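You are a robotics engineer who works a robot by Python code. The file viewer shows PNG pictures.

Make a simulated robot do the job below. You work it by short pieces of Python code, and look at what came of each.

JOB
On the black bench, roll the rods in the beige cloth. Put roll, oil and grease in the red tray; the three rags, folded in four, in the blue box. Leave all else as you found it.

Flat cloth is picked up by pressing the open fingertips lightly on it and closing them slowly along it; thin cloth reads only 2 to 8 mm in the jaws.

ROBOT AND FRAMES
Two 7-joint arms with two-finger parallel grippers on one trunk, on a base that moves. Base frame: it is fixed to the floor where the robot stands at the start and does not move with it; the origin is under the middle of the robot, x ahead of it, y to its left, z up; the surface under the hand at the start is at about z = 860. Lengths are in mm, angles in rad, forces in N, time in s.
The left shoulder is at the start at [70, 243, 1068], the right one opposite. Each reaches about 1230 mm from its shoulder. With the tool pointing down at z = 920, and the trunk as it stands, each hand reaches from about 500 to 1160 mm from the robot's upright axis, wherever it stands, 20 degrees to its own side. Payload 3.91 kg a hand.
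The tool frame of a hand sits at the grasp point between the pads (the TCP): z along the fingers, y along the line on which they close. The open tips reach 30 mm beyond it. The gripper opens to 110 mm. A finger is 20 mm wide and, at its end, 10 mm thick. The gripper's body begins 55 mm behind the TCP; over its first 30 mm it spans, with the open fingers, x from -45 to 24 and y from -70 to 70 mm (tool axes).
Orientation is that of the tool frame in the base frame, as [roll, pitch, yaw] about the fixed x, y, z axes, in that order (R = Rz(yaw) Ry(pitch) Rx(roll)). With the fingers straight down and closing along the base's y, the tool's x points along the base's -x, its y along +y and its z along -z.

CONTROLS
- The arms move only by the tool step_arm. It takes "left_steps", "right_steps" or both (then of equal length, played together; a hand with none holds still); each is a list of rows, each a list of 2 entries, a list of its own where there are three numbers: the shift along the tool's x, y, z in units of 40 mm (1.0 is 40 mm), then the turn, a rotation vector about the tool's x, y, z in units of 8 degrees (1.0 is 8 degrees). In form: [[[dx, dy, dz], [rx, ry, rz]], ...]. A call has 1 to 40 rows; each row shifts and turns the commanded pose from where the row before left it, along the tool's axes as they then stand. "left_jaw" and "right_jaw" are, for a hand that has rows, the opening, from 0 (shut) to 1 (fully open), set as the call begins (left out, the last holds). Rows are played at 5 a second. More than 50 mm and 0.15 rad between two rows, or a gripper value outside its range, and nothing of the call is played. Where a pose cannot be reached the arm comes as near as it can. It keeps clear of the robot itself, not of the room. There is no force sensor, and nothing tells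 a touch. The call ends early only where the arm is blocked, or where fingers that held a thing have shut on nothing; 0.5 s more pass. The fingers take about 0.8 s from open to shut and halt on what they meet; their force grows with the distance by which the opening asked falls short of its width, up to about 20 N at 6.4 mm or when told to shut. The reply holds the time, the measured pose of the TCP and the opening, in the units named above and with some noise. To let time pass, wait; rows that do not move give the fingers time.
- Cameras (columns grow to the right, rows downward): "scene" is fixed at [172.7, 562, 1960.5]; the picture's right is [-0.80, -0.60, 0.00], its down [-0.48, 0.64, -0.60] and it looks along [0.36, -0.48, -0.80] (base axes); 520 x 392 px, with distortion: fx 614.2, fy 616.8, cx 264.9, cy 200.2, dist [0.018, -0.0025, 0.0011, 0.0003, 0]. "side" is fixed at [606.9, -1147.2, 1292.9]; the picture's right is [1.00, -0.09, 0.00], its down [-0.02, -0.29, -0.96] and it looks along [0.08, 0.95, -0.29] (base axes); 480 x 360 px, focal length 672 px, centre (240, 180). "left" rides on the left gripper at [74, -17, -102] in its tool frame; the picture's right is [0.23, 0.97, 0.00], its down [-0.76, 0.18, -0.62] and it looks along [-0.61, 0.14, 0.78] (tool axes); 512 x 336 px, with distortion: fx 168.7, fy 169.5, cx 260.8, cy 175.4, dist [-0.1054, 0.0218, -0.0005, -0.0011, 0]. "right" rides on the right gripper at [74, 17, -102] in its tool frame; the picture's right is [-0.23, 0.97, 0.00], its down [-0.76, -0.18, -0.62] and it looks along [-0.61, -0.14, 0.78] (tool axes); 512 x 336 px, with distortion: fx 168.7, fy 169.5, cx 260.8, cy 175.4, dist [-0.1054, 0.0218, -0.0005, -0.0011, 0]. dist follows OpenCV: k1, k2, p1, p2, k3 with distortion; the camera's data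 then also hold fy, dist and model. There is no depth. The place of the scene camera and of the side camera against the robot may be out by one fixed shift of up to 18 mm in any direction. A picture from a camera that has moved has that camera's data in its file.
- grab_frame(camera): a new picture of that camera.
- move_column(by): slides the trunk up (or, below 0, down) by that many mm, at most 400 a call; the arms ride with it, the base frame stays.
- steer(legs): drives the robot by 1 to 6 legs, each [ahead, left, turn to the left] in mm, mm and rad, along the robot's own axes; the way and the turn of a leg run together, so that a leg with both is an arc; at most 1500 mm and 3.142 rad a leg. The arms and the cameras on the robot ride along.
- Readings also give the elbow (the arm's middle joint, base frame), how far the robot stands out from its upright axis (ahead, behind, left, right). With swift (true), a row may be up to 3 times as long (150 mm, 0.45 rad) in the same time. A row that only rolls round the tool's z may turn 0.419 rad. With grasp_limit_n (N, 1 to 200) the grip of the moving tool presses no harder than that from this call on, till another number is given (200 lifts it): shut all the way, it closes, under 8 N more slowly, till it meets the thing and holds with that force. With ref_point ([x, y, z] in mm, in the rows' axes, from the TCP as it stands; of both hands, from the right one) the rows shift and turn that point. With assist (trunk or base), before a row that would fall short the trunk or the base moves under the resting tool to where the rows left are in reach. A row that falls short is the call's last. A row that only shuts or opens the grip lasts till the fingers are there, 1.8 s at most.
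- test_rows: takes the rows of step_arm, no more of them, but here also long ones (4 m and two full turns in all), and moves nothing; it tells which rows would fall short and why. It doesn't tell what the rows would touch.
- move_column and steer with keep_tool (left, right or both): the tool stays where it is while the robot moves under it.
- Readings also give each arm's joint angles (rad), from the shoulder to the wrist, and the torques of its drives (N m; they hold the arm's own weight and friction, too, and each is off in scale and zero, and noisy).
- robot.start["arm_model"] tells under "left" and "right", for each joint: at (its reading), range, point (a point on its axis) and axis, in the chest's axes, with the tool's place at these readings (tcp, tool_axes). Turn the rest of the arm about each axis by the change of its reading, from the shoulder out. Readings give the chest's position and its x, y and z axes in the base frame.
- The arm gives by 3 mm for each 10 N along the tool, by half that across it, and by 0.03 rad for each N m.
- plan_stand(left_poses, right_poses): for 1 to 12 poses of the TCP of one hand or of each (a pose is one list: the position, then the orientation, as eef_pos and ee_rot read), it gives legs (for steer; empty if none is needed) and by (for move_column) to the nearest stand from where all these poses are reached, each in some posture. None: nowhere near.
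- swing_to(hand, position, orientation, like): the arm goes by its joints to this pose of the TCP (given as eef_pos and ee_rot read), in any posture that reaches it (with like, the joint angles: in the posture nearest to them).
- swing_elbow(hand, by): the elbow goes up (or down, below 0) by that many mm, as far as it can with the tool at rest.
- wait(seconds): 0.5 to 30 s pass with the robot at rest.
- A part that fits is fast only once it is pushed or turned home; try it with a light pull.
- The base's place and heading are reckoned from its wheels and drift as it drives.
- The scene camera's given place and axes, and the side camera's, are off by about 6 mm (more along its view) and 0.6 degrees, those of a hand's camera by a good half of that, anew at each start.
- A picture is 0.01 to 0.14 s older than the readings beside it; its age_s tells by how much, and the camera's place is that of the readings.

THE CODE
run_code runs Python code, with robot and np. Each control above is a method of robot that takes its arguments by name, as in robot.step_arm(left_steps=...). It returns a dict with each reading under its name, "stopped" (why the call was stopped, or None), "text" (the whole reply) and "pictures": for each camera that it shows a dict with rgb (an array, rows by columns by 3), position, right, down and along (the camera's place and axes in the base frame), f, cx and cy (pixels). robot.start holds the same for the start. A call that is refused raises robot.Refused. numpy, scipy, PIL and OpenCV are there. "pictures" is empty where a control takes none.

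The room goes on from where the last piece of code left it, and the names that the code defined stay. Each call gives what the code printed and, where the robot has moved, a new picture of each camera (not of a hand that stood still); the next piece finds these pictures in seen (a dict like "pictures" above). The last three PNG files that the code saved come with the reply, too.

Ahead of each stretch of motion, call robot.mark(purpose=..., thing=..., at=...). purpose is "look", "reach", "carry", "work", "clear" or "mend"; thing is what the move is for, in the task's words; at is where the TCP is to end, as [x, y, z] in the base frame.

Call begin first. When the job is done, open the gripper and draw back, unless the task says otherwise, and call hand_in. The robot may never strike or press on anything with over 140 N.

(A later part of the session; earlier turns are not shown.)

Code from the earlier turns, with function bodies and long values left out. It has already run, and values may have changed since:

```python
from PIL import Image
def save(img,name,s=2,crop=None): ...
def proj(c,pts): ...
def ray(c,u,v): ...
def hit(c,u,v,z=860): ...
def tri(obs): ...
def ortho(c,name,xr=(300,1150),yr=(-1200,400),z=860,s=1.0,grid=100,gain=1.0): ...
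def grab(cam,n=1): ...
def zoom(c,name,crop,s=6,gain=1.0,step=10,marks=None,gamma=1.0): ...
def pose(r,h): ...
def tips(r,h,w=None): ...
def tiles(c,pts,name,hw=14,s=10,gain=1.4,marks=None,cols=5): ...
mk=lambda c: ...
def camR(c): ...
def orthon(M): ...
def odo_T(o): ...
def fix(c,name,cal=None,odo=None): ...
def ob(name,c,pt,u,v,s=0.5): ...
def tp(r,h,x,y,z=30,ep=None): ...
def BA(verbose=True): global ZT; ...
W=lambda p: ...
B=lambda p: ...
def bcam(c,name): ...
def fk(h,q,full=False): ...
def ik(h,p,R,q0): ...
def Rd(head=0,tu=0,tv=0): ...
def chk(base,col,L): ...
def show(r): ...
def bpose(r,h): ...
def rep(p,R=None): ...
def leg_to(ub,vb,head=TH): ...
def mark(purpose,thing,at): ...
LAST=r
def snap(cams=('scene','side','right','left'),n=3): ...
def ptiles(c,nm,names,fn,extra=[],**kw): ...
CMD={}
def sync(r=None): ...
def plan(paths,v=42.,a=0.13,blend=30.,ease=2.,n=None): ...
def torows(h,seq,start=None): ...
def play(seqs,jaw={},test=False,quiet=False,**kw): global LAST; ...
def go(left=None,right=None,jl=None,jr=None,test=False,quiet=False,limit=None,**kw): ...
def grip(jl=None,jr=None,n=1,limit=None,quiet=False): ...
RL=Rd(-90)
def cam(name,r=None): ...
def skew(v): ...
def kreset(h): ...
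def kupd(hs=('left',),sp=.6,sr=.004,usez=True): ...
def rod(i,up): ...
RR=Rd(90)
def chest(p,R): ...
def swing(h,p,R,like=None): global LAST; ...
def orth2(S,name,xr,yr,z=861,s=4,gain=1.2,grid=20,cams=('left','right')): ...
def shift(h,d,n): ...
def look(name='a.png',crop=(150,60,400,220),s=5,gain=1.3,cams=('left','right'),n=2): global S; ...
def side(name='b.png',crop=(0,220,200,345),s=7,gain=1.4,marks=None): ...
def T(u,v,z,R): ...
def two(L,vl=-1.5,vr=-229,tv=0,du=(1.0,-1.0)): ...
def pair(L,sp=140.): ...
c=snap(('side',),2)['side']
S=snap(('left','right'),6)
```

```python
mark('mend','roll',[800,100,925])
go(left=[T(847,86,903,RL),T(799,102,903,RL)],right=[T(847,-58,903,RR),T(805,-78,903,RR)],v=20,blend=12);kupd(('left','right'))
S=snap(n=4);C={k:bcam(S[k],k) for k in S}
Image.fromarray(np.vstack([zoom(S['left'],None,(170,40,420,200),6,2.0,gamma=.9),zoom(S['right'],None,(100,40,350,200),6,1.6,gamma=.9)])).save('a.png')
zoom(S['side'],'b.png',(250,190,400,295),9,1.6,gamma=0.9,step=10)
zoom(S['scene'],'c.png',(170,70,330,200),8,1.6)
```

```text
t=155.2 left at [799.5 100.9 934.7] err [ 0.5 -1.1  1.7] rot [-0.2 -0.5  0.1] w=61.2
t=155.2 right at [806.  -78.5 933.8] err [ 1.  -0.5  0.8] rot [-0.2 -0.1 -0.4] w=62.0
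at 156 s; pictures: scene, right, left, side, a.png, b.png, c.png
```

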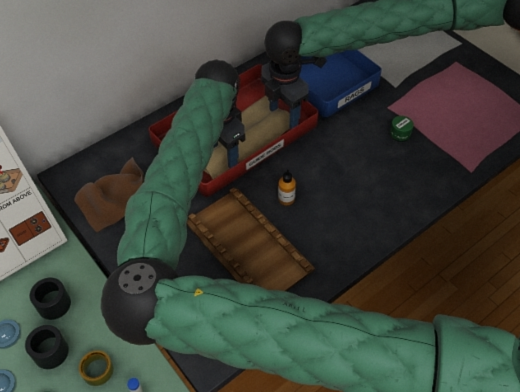

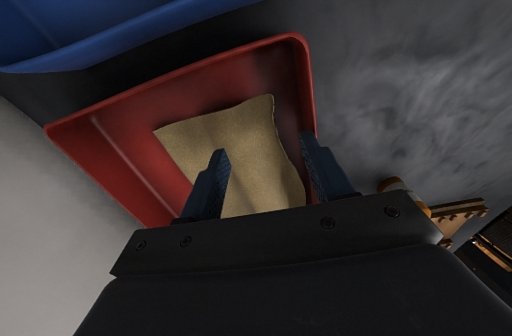

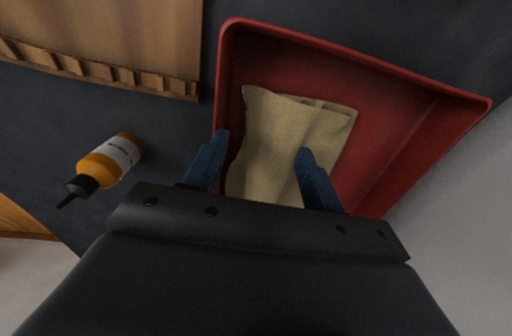

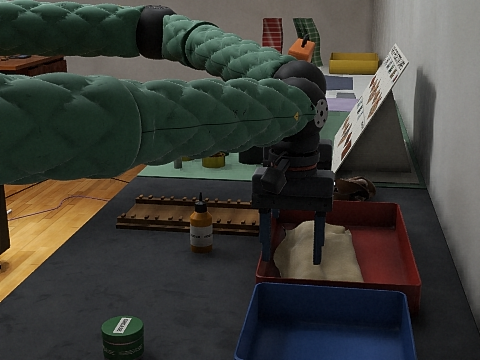

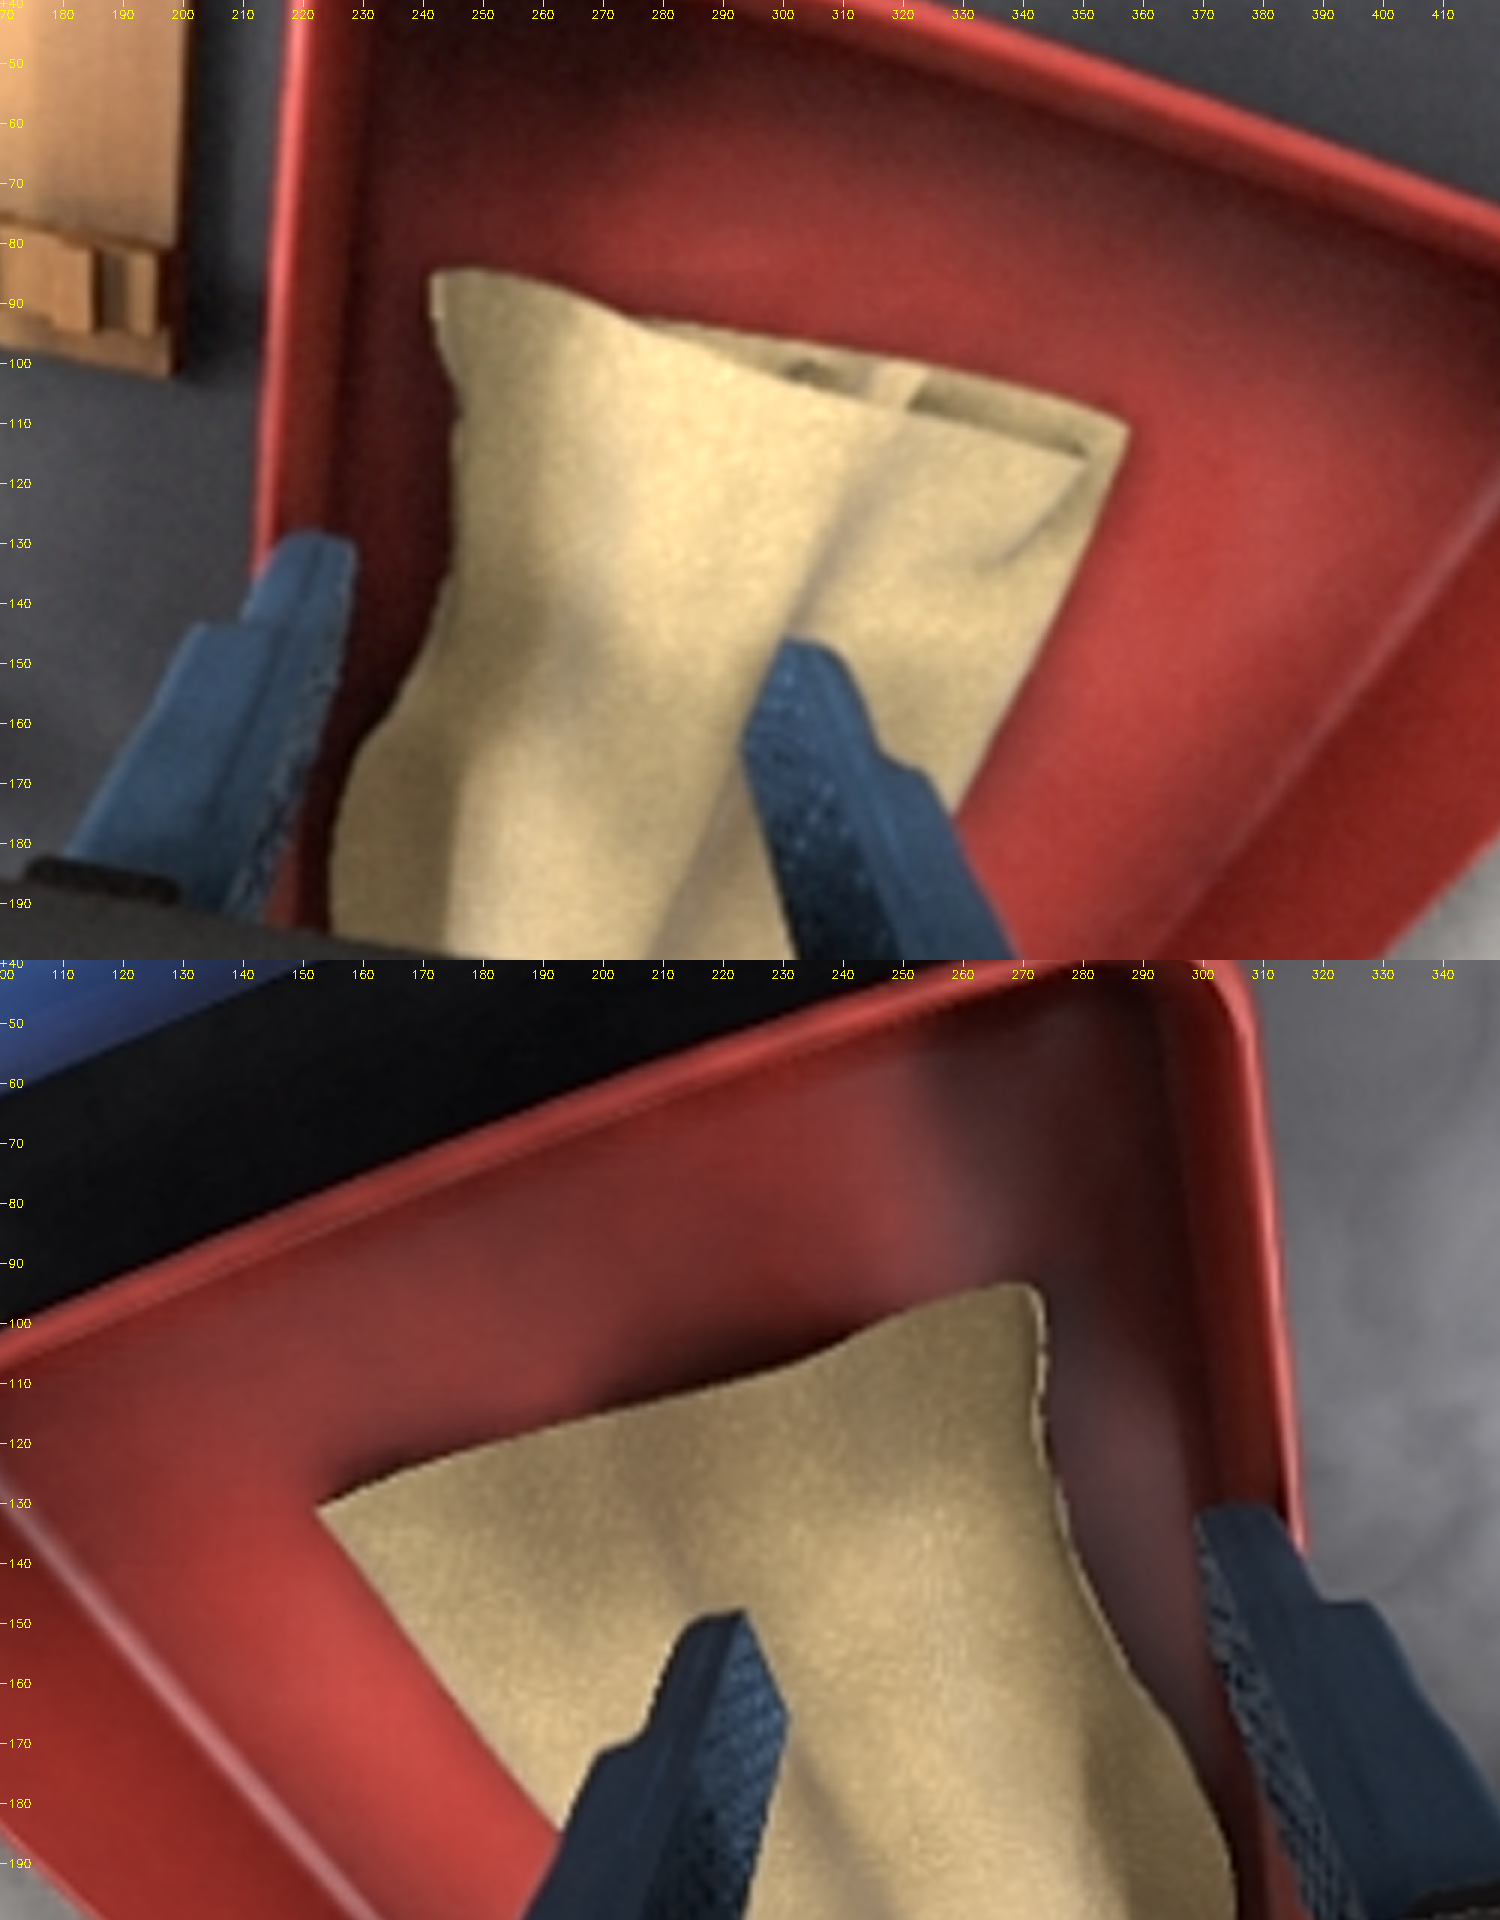

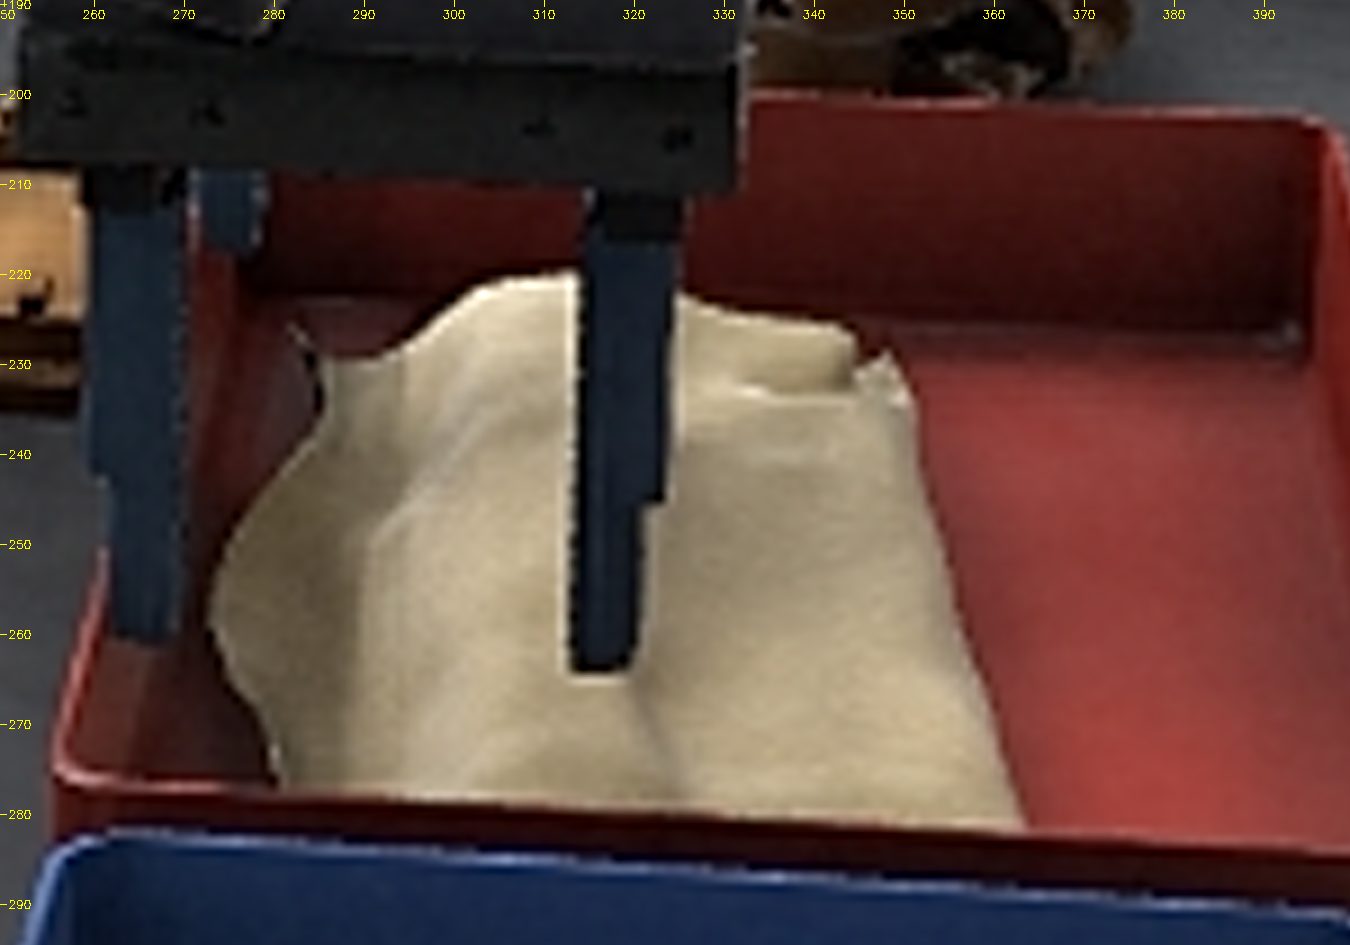

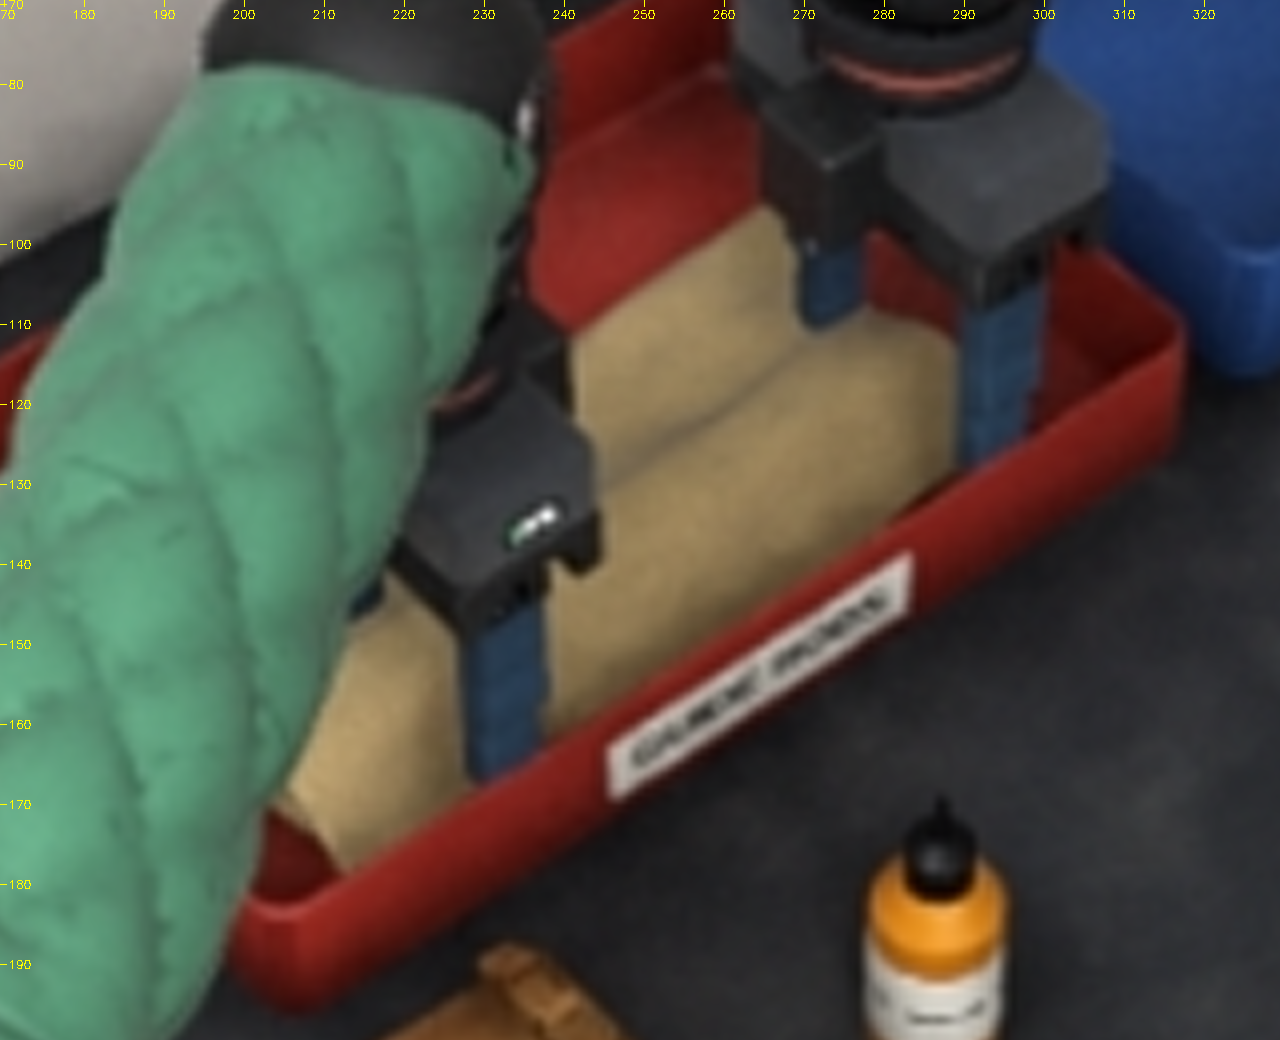

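```python
ca=np.vstack([ortho(C[k],None,xr=(730,1000),yr=(-200,220),z=909,s=3,grid=20,gain=1.6) for k in('left','right')]);Image.fromarray(ca).save('a.png')
print('rim',[tri([(C['scene'],*a),(C['side'],*b)])[0].round(1) for a,b in [((317,111),(256.3,275))]],hit(C['scene'],205,182.5,908.5),hit(C['side'],398,203,908.5))
orth2(S,'b.png',(750,940),(-160,190),z=866,s=4,gain=1.7)
```

```text
rim [array([ 765.1, -148.5,  909.4])] [758.78 178.64 908.5 ] [972.12 188.41 908.5 ]
at 156 s; pictures: a.png, b.png
```

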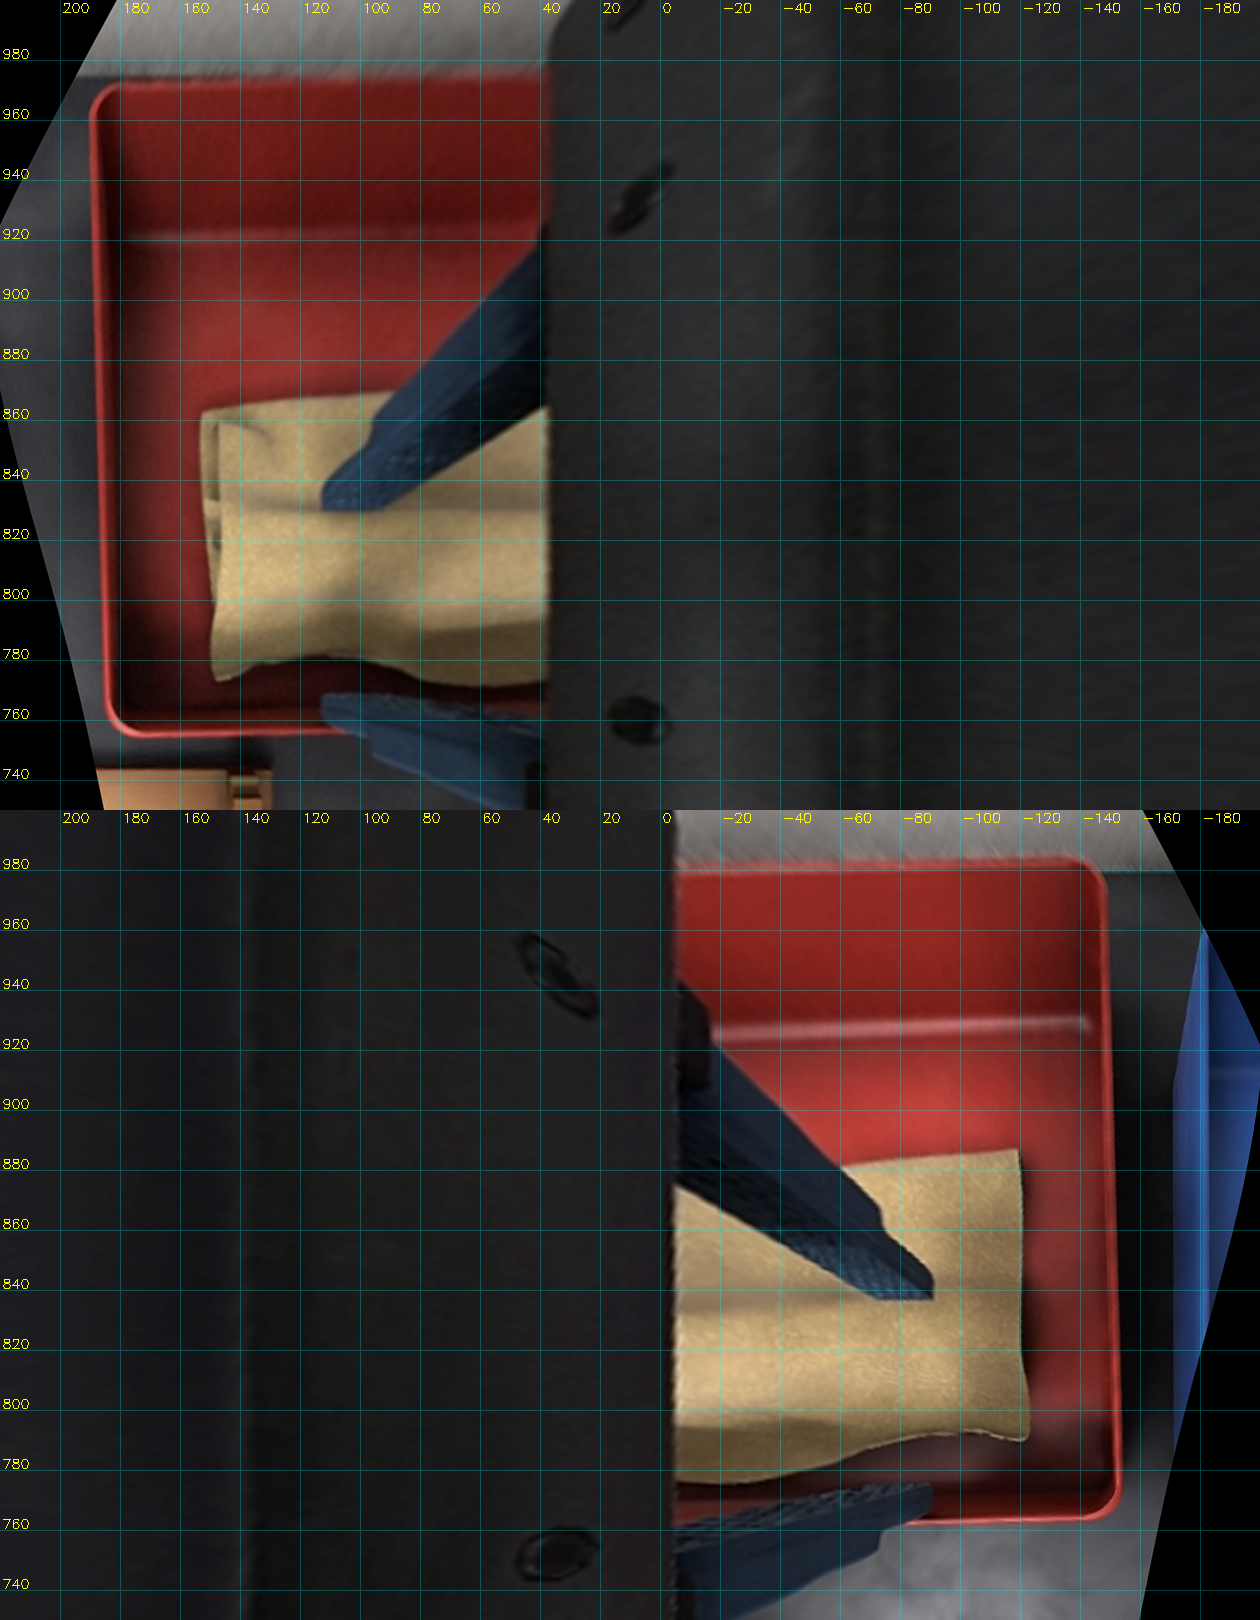

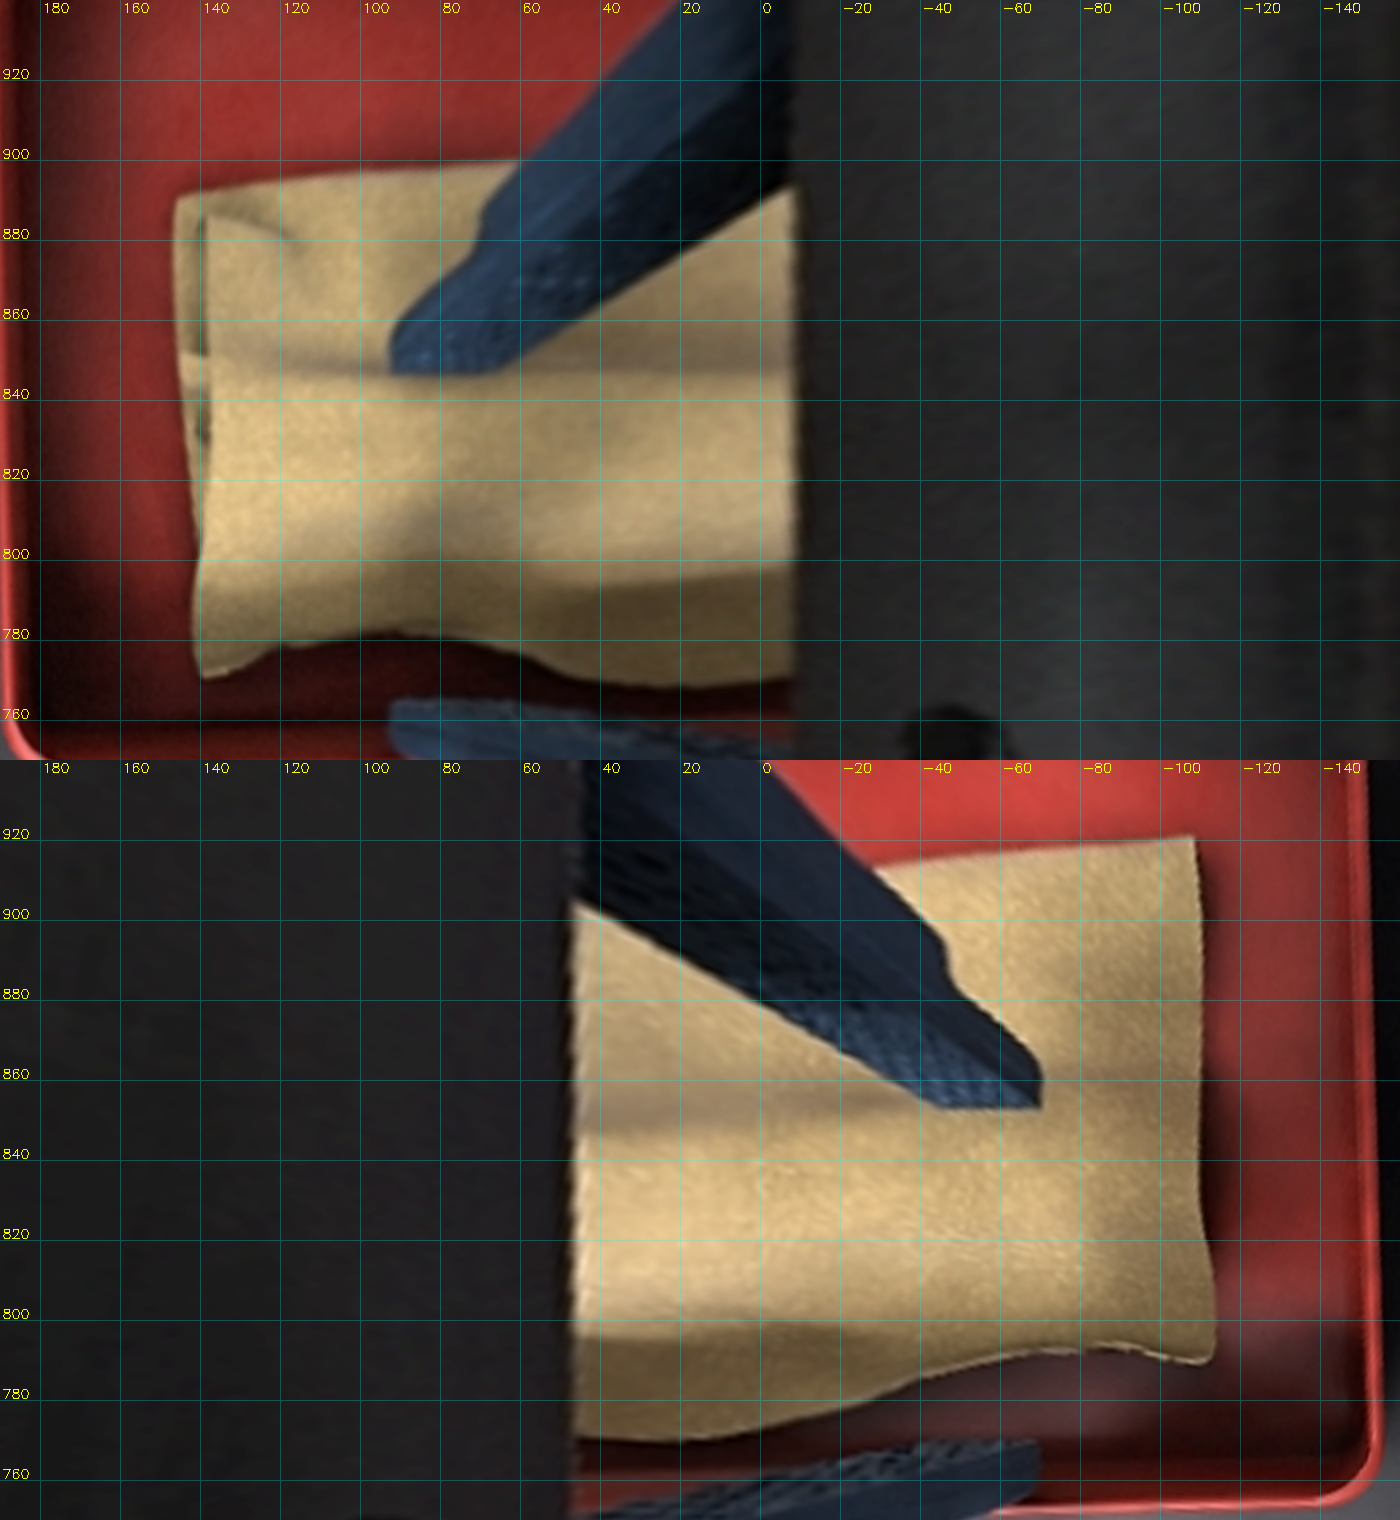

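```python
def boxpts(lo,hi,st=8):
    g=[np.linspace(a,b,max(2,int(np.ceil((b-a)/st))+1)) for a,b in zip(lo,hi)];G=np.stack(np.meshgrid(*g,indexing='ij'),-1).reshape(-1,3)
    return G[((G==lo)|(G==hi)).any(1)]
_sph=np.array([[np.cos(a)*np.cos(b),np.sin(a)*np.cos(b),np.sin(b)] for a in np.linspace(0,6.28,20) for b in np.linspace(-1.5,1.5,11)])
_BODY=np.vstack([boxpts([-45,-70,-100],[24,70,-55]),_sph*60+[0,0,-190],_sph*48+[0,0,-125]])
def handpts(h,w):
    f=np.vstack([boxpts([-10,w/2,5],[10,w/2+10,30],4),boxpts([-10,w/2,-55],[10,w/2+16,5],4)])
    return np.vstack([f,f*[1,-1,1],_BODY,_sph*27+[82,-19 if h=='left' else 19,-112]])
def sd_box(P,c,hs,ang=0):
    q=P-c;ca,sa=np.cos(ang),np.sin(ang);q=np.stack([ca*q[:,0]+sa*q[:,1],-sa*q[:,0]+ca*q[:,1],q[:,2]],1)
    d=np.abs(q)-hs;return np.linalg.norm(np.maximum(d,0),axis=1)+np.minimum(d.max(1),0)
def sd_bin(P,c,hs,top,ang=0):
    q=P[:,:2]-c;ca,sa=np.cos(ang),np.sin(ang);q=np.stack([ca*q[:,0]+sa*q[:,1],-sa*q[:,0]+ca*q[:,1]],1)
    d=np.abs(q)-(np.array(hs)-12);d=np.abs(np.linalg.norm(np.maximum(d,0),axis=1)+np.minimum(d.max(1),0)-12+1.5)-1.5
    e=np.stack([d,P[:,2]-top],1);return np.linalg.norm(np.maximum(e,0),axis=1)+np.minimum(e.max(1),0)
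def sd_cyl(P,c,r,top):
    e=np.stack([np.linalg.norm(P[:,:2]-c,axis=1)-r,P[:,2]-top],1);return np.linalg.norm(np.maximum(e,0),axis=1)+np.minimum(e.max(1),0)
OBST={'tray':lambda P:sd_bin(P,[869.5,18.5],[110.5,170],909,np.radians(1.7)),'box':lambda P:sd_bin(P,[863,-273],[96,96],912),
 'oil':lambda P:np.minimum(np.minimum(sd_cyl(P,[645,46],18.5,925),sd_cyl(P,[645,46],10,945)),sd_cyl(P,[645,46],3,961)),'grease':lambda P:sd_cyl(P,[621,-288],27,898),
 'rack':lambda P:sd_box(P,[601,185,870],[132,72,13]),'wall':lambda P:1051-P[:,0],'board':lambda P:sd_box(P,[950,680,980],[110,215,130])}
JAW={'left':62.,'right':62.}
def clear(seqs,jaw={},skip=(),lim=3.,verbose=True):
    worst={}
    for h,s in seqs.items():
        w0=LAST[h+'_gripper_width'];w1=jaw.get(h,w0);prev=CMD[h]
        for k,(p,R) in enumerate(s):
            ws={w1}|({w0+np.clip(w1-w0,-22*max(k-1,0),22*max(k-1,0))} if k<8 else set())
            for w in ws:
                H=handpts(h,w)
                for f in(.5,1):
                    P=H@R.T+(prev[0]+(p-prev[0])*f)
                    for n,fn in OBST.items():
                        if n in skip:continue
                        d=float(fn(P).min())
                        if d<worst.get((h,n),(1e9,))[0]:worst[(h,n)]=(round(d,1),k)
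            prev=(p,R)
    if verbose:print('clearance',{k:v for k,v in worst.items() if v[0]<20})
    return min(v[0] for v in worst.values())>=lim
def go(left=None,right=None,jl=None,jr=None,test=False,quiet=False,limit=None,skip=(),lim=3.,**kw):
    paths={h:w for h,w in(('left',left),('right',right)) if w is not None}
    jaw={h:w for h,w in(('left',jl),('right',jr)) if w is not None}
    sq=plan(paths,**kw);ok=clear(sq,jaw,skip,lim)
    if not ok and not test: raise RuntimeError('too close, not moved')
    return play(sq,jaw,test,quiet,**({} if limit is None else {'grasp_limit_n':limit}))
grip(jl=20,jr=20)
kupd(('left','right'))
R1,R2=Rd(-89,-1),Rd(91,-1)
mark('mend','roll',[789,97,893])
go(left=[T(789.5,97,885,R1),T(789.5,97,863,R1)],right=[T(800,-75,885,R2),T(800,-75,863,R2)],v=[12,6],lim=1.5)
look(crop=(150,40,400,220),s=5,n=2,gain=1.8)
```

```text
t=156.6 left at [798.8 101.6 933.7] err [-0.3 -0.   0.1] rot [-0.1 -0.   0. ] w=20.2
t=156.6 right at [805.6 -78.8 933.5] err [ 0.2 -0.4  0.2] rot [ 0.  -0.2 -0.3] w=20.2
clearance {('left', 'tray'): (2.9, 7), ('right', 'tray'): (8.3, 7)}
t=158.7 left at [789.2  97.  895.3] err [0.2 0.  2.3] rot [-0.1  0.2  0. ] w=20.0
t=158.7 right at [799.7 -75.4 896. ] err [ 0.2 -0.4  3. ] rot [-0.1  0.1  0.2] w=20.2
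at 159 s; pictures: scene, right, left, side, a.png
```

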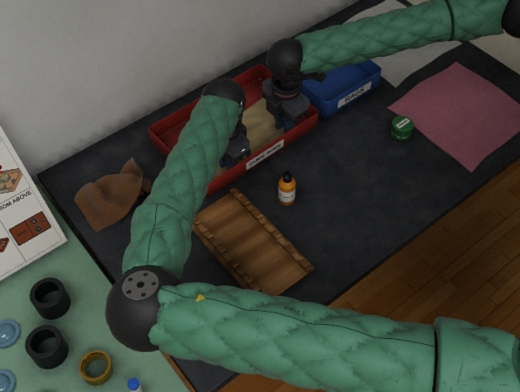

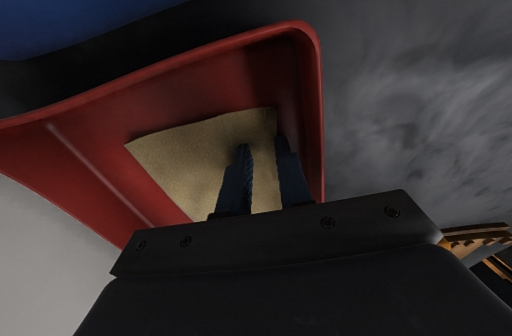

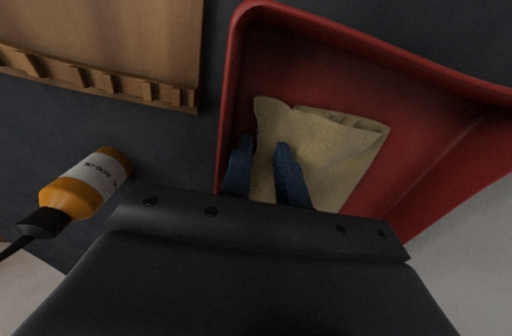

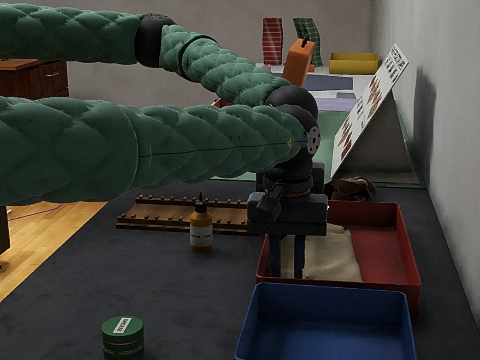

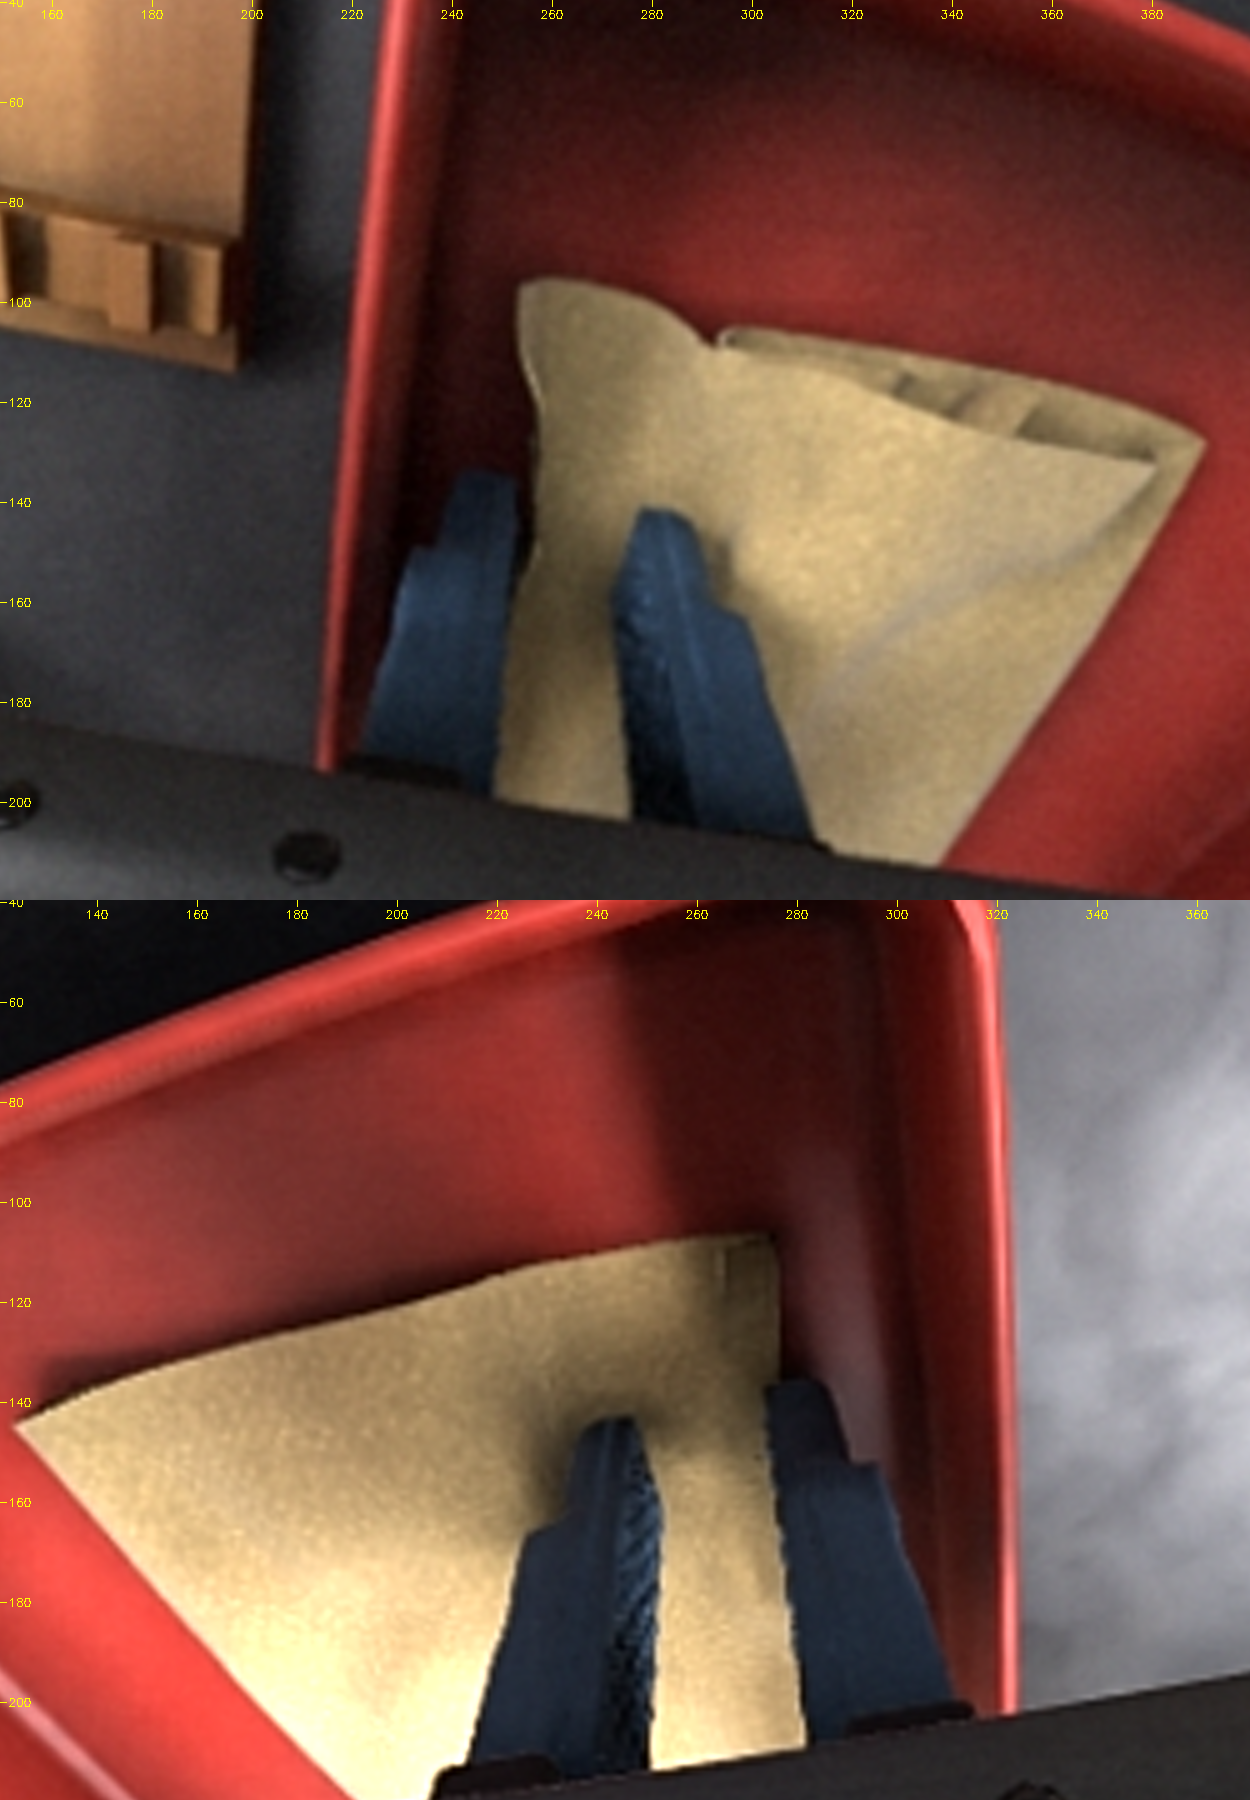

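```python
play({h:shift(h,[1,0,0.8],7) for h in('left','right')},{'left':0,'right':0},grasp_limit_n=7)
grip(jl=0,jr=0,limit=200)
mark('mend','roll',[795,97,945])
go(left=[T(792,97,885,RL),T(797,97,915,RL)],right=[T(803,-75,885,RR),T(808,-75,915,RR)],v=10)
S=snap(n=3);C={k:bcam(S[k],k) for k in S}
Image.fromarray(np.vstack([zoom(S['left'],None,(170,40,420,200),6,2.0,gamma=.9),zoom(S['right'],None,(100,40,350,200),6,1.6,gamma=.9)])).save('a.png')
zoom(S['side'],'b.png',(250,190,400,295),9,1.6,gamma=0.9,step=10)
```

```text
t=165.1 left at [789.3  96.5 894.9] err [-0.7 -0.5  1.1] rot [-0.1 -0.3 -0.1] w=1.8
t=165.1 right at [800.3 -75.2 896. ] err [-0.2 -0.2  2.2] rot [ 0.1 -0.   0.2] w=0.0
t=165.9 left at [789.8  96.6 894.9] err [-0.2 -0.4  1.1] rot [ 0.  -0.1 -0.1] w=1.8
t=165.9 right at [800.3 -75.2 896. ] err [-0.2 -0.2  2.2] rot [ 0.1 -0.   0.2] w=0.0
clearance {('left', 'tray'): (13.2, 0), ('right', 'tray'): (19.5, 0)}
t=168.1 left at [796.4  97.1 944.7] err [-0.6  0.1 -0.3] rot [ 0.1  0.1 -0. ] w=1.5
t=168.1 right at [807.8 -74.9 944.8] err [-0.2  0.1 -0.2] rot [-0.1 -0.1  0.3] w=0.0
at 168 s; pictures: scene, right, left, side, a.png, b.png
```

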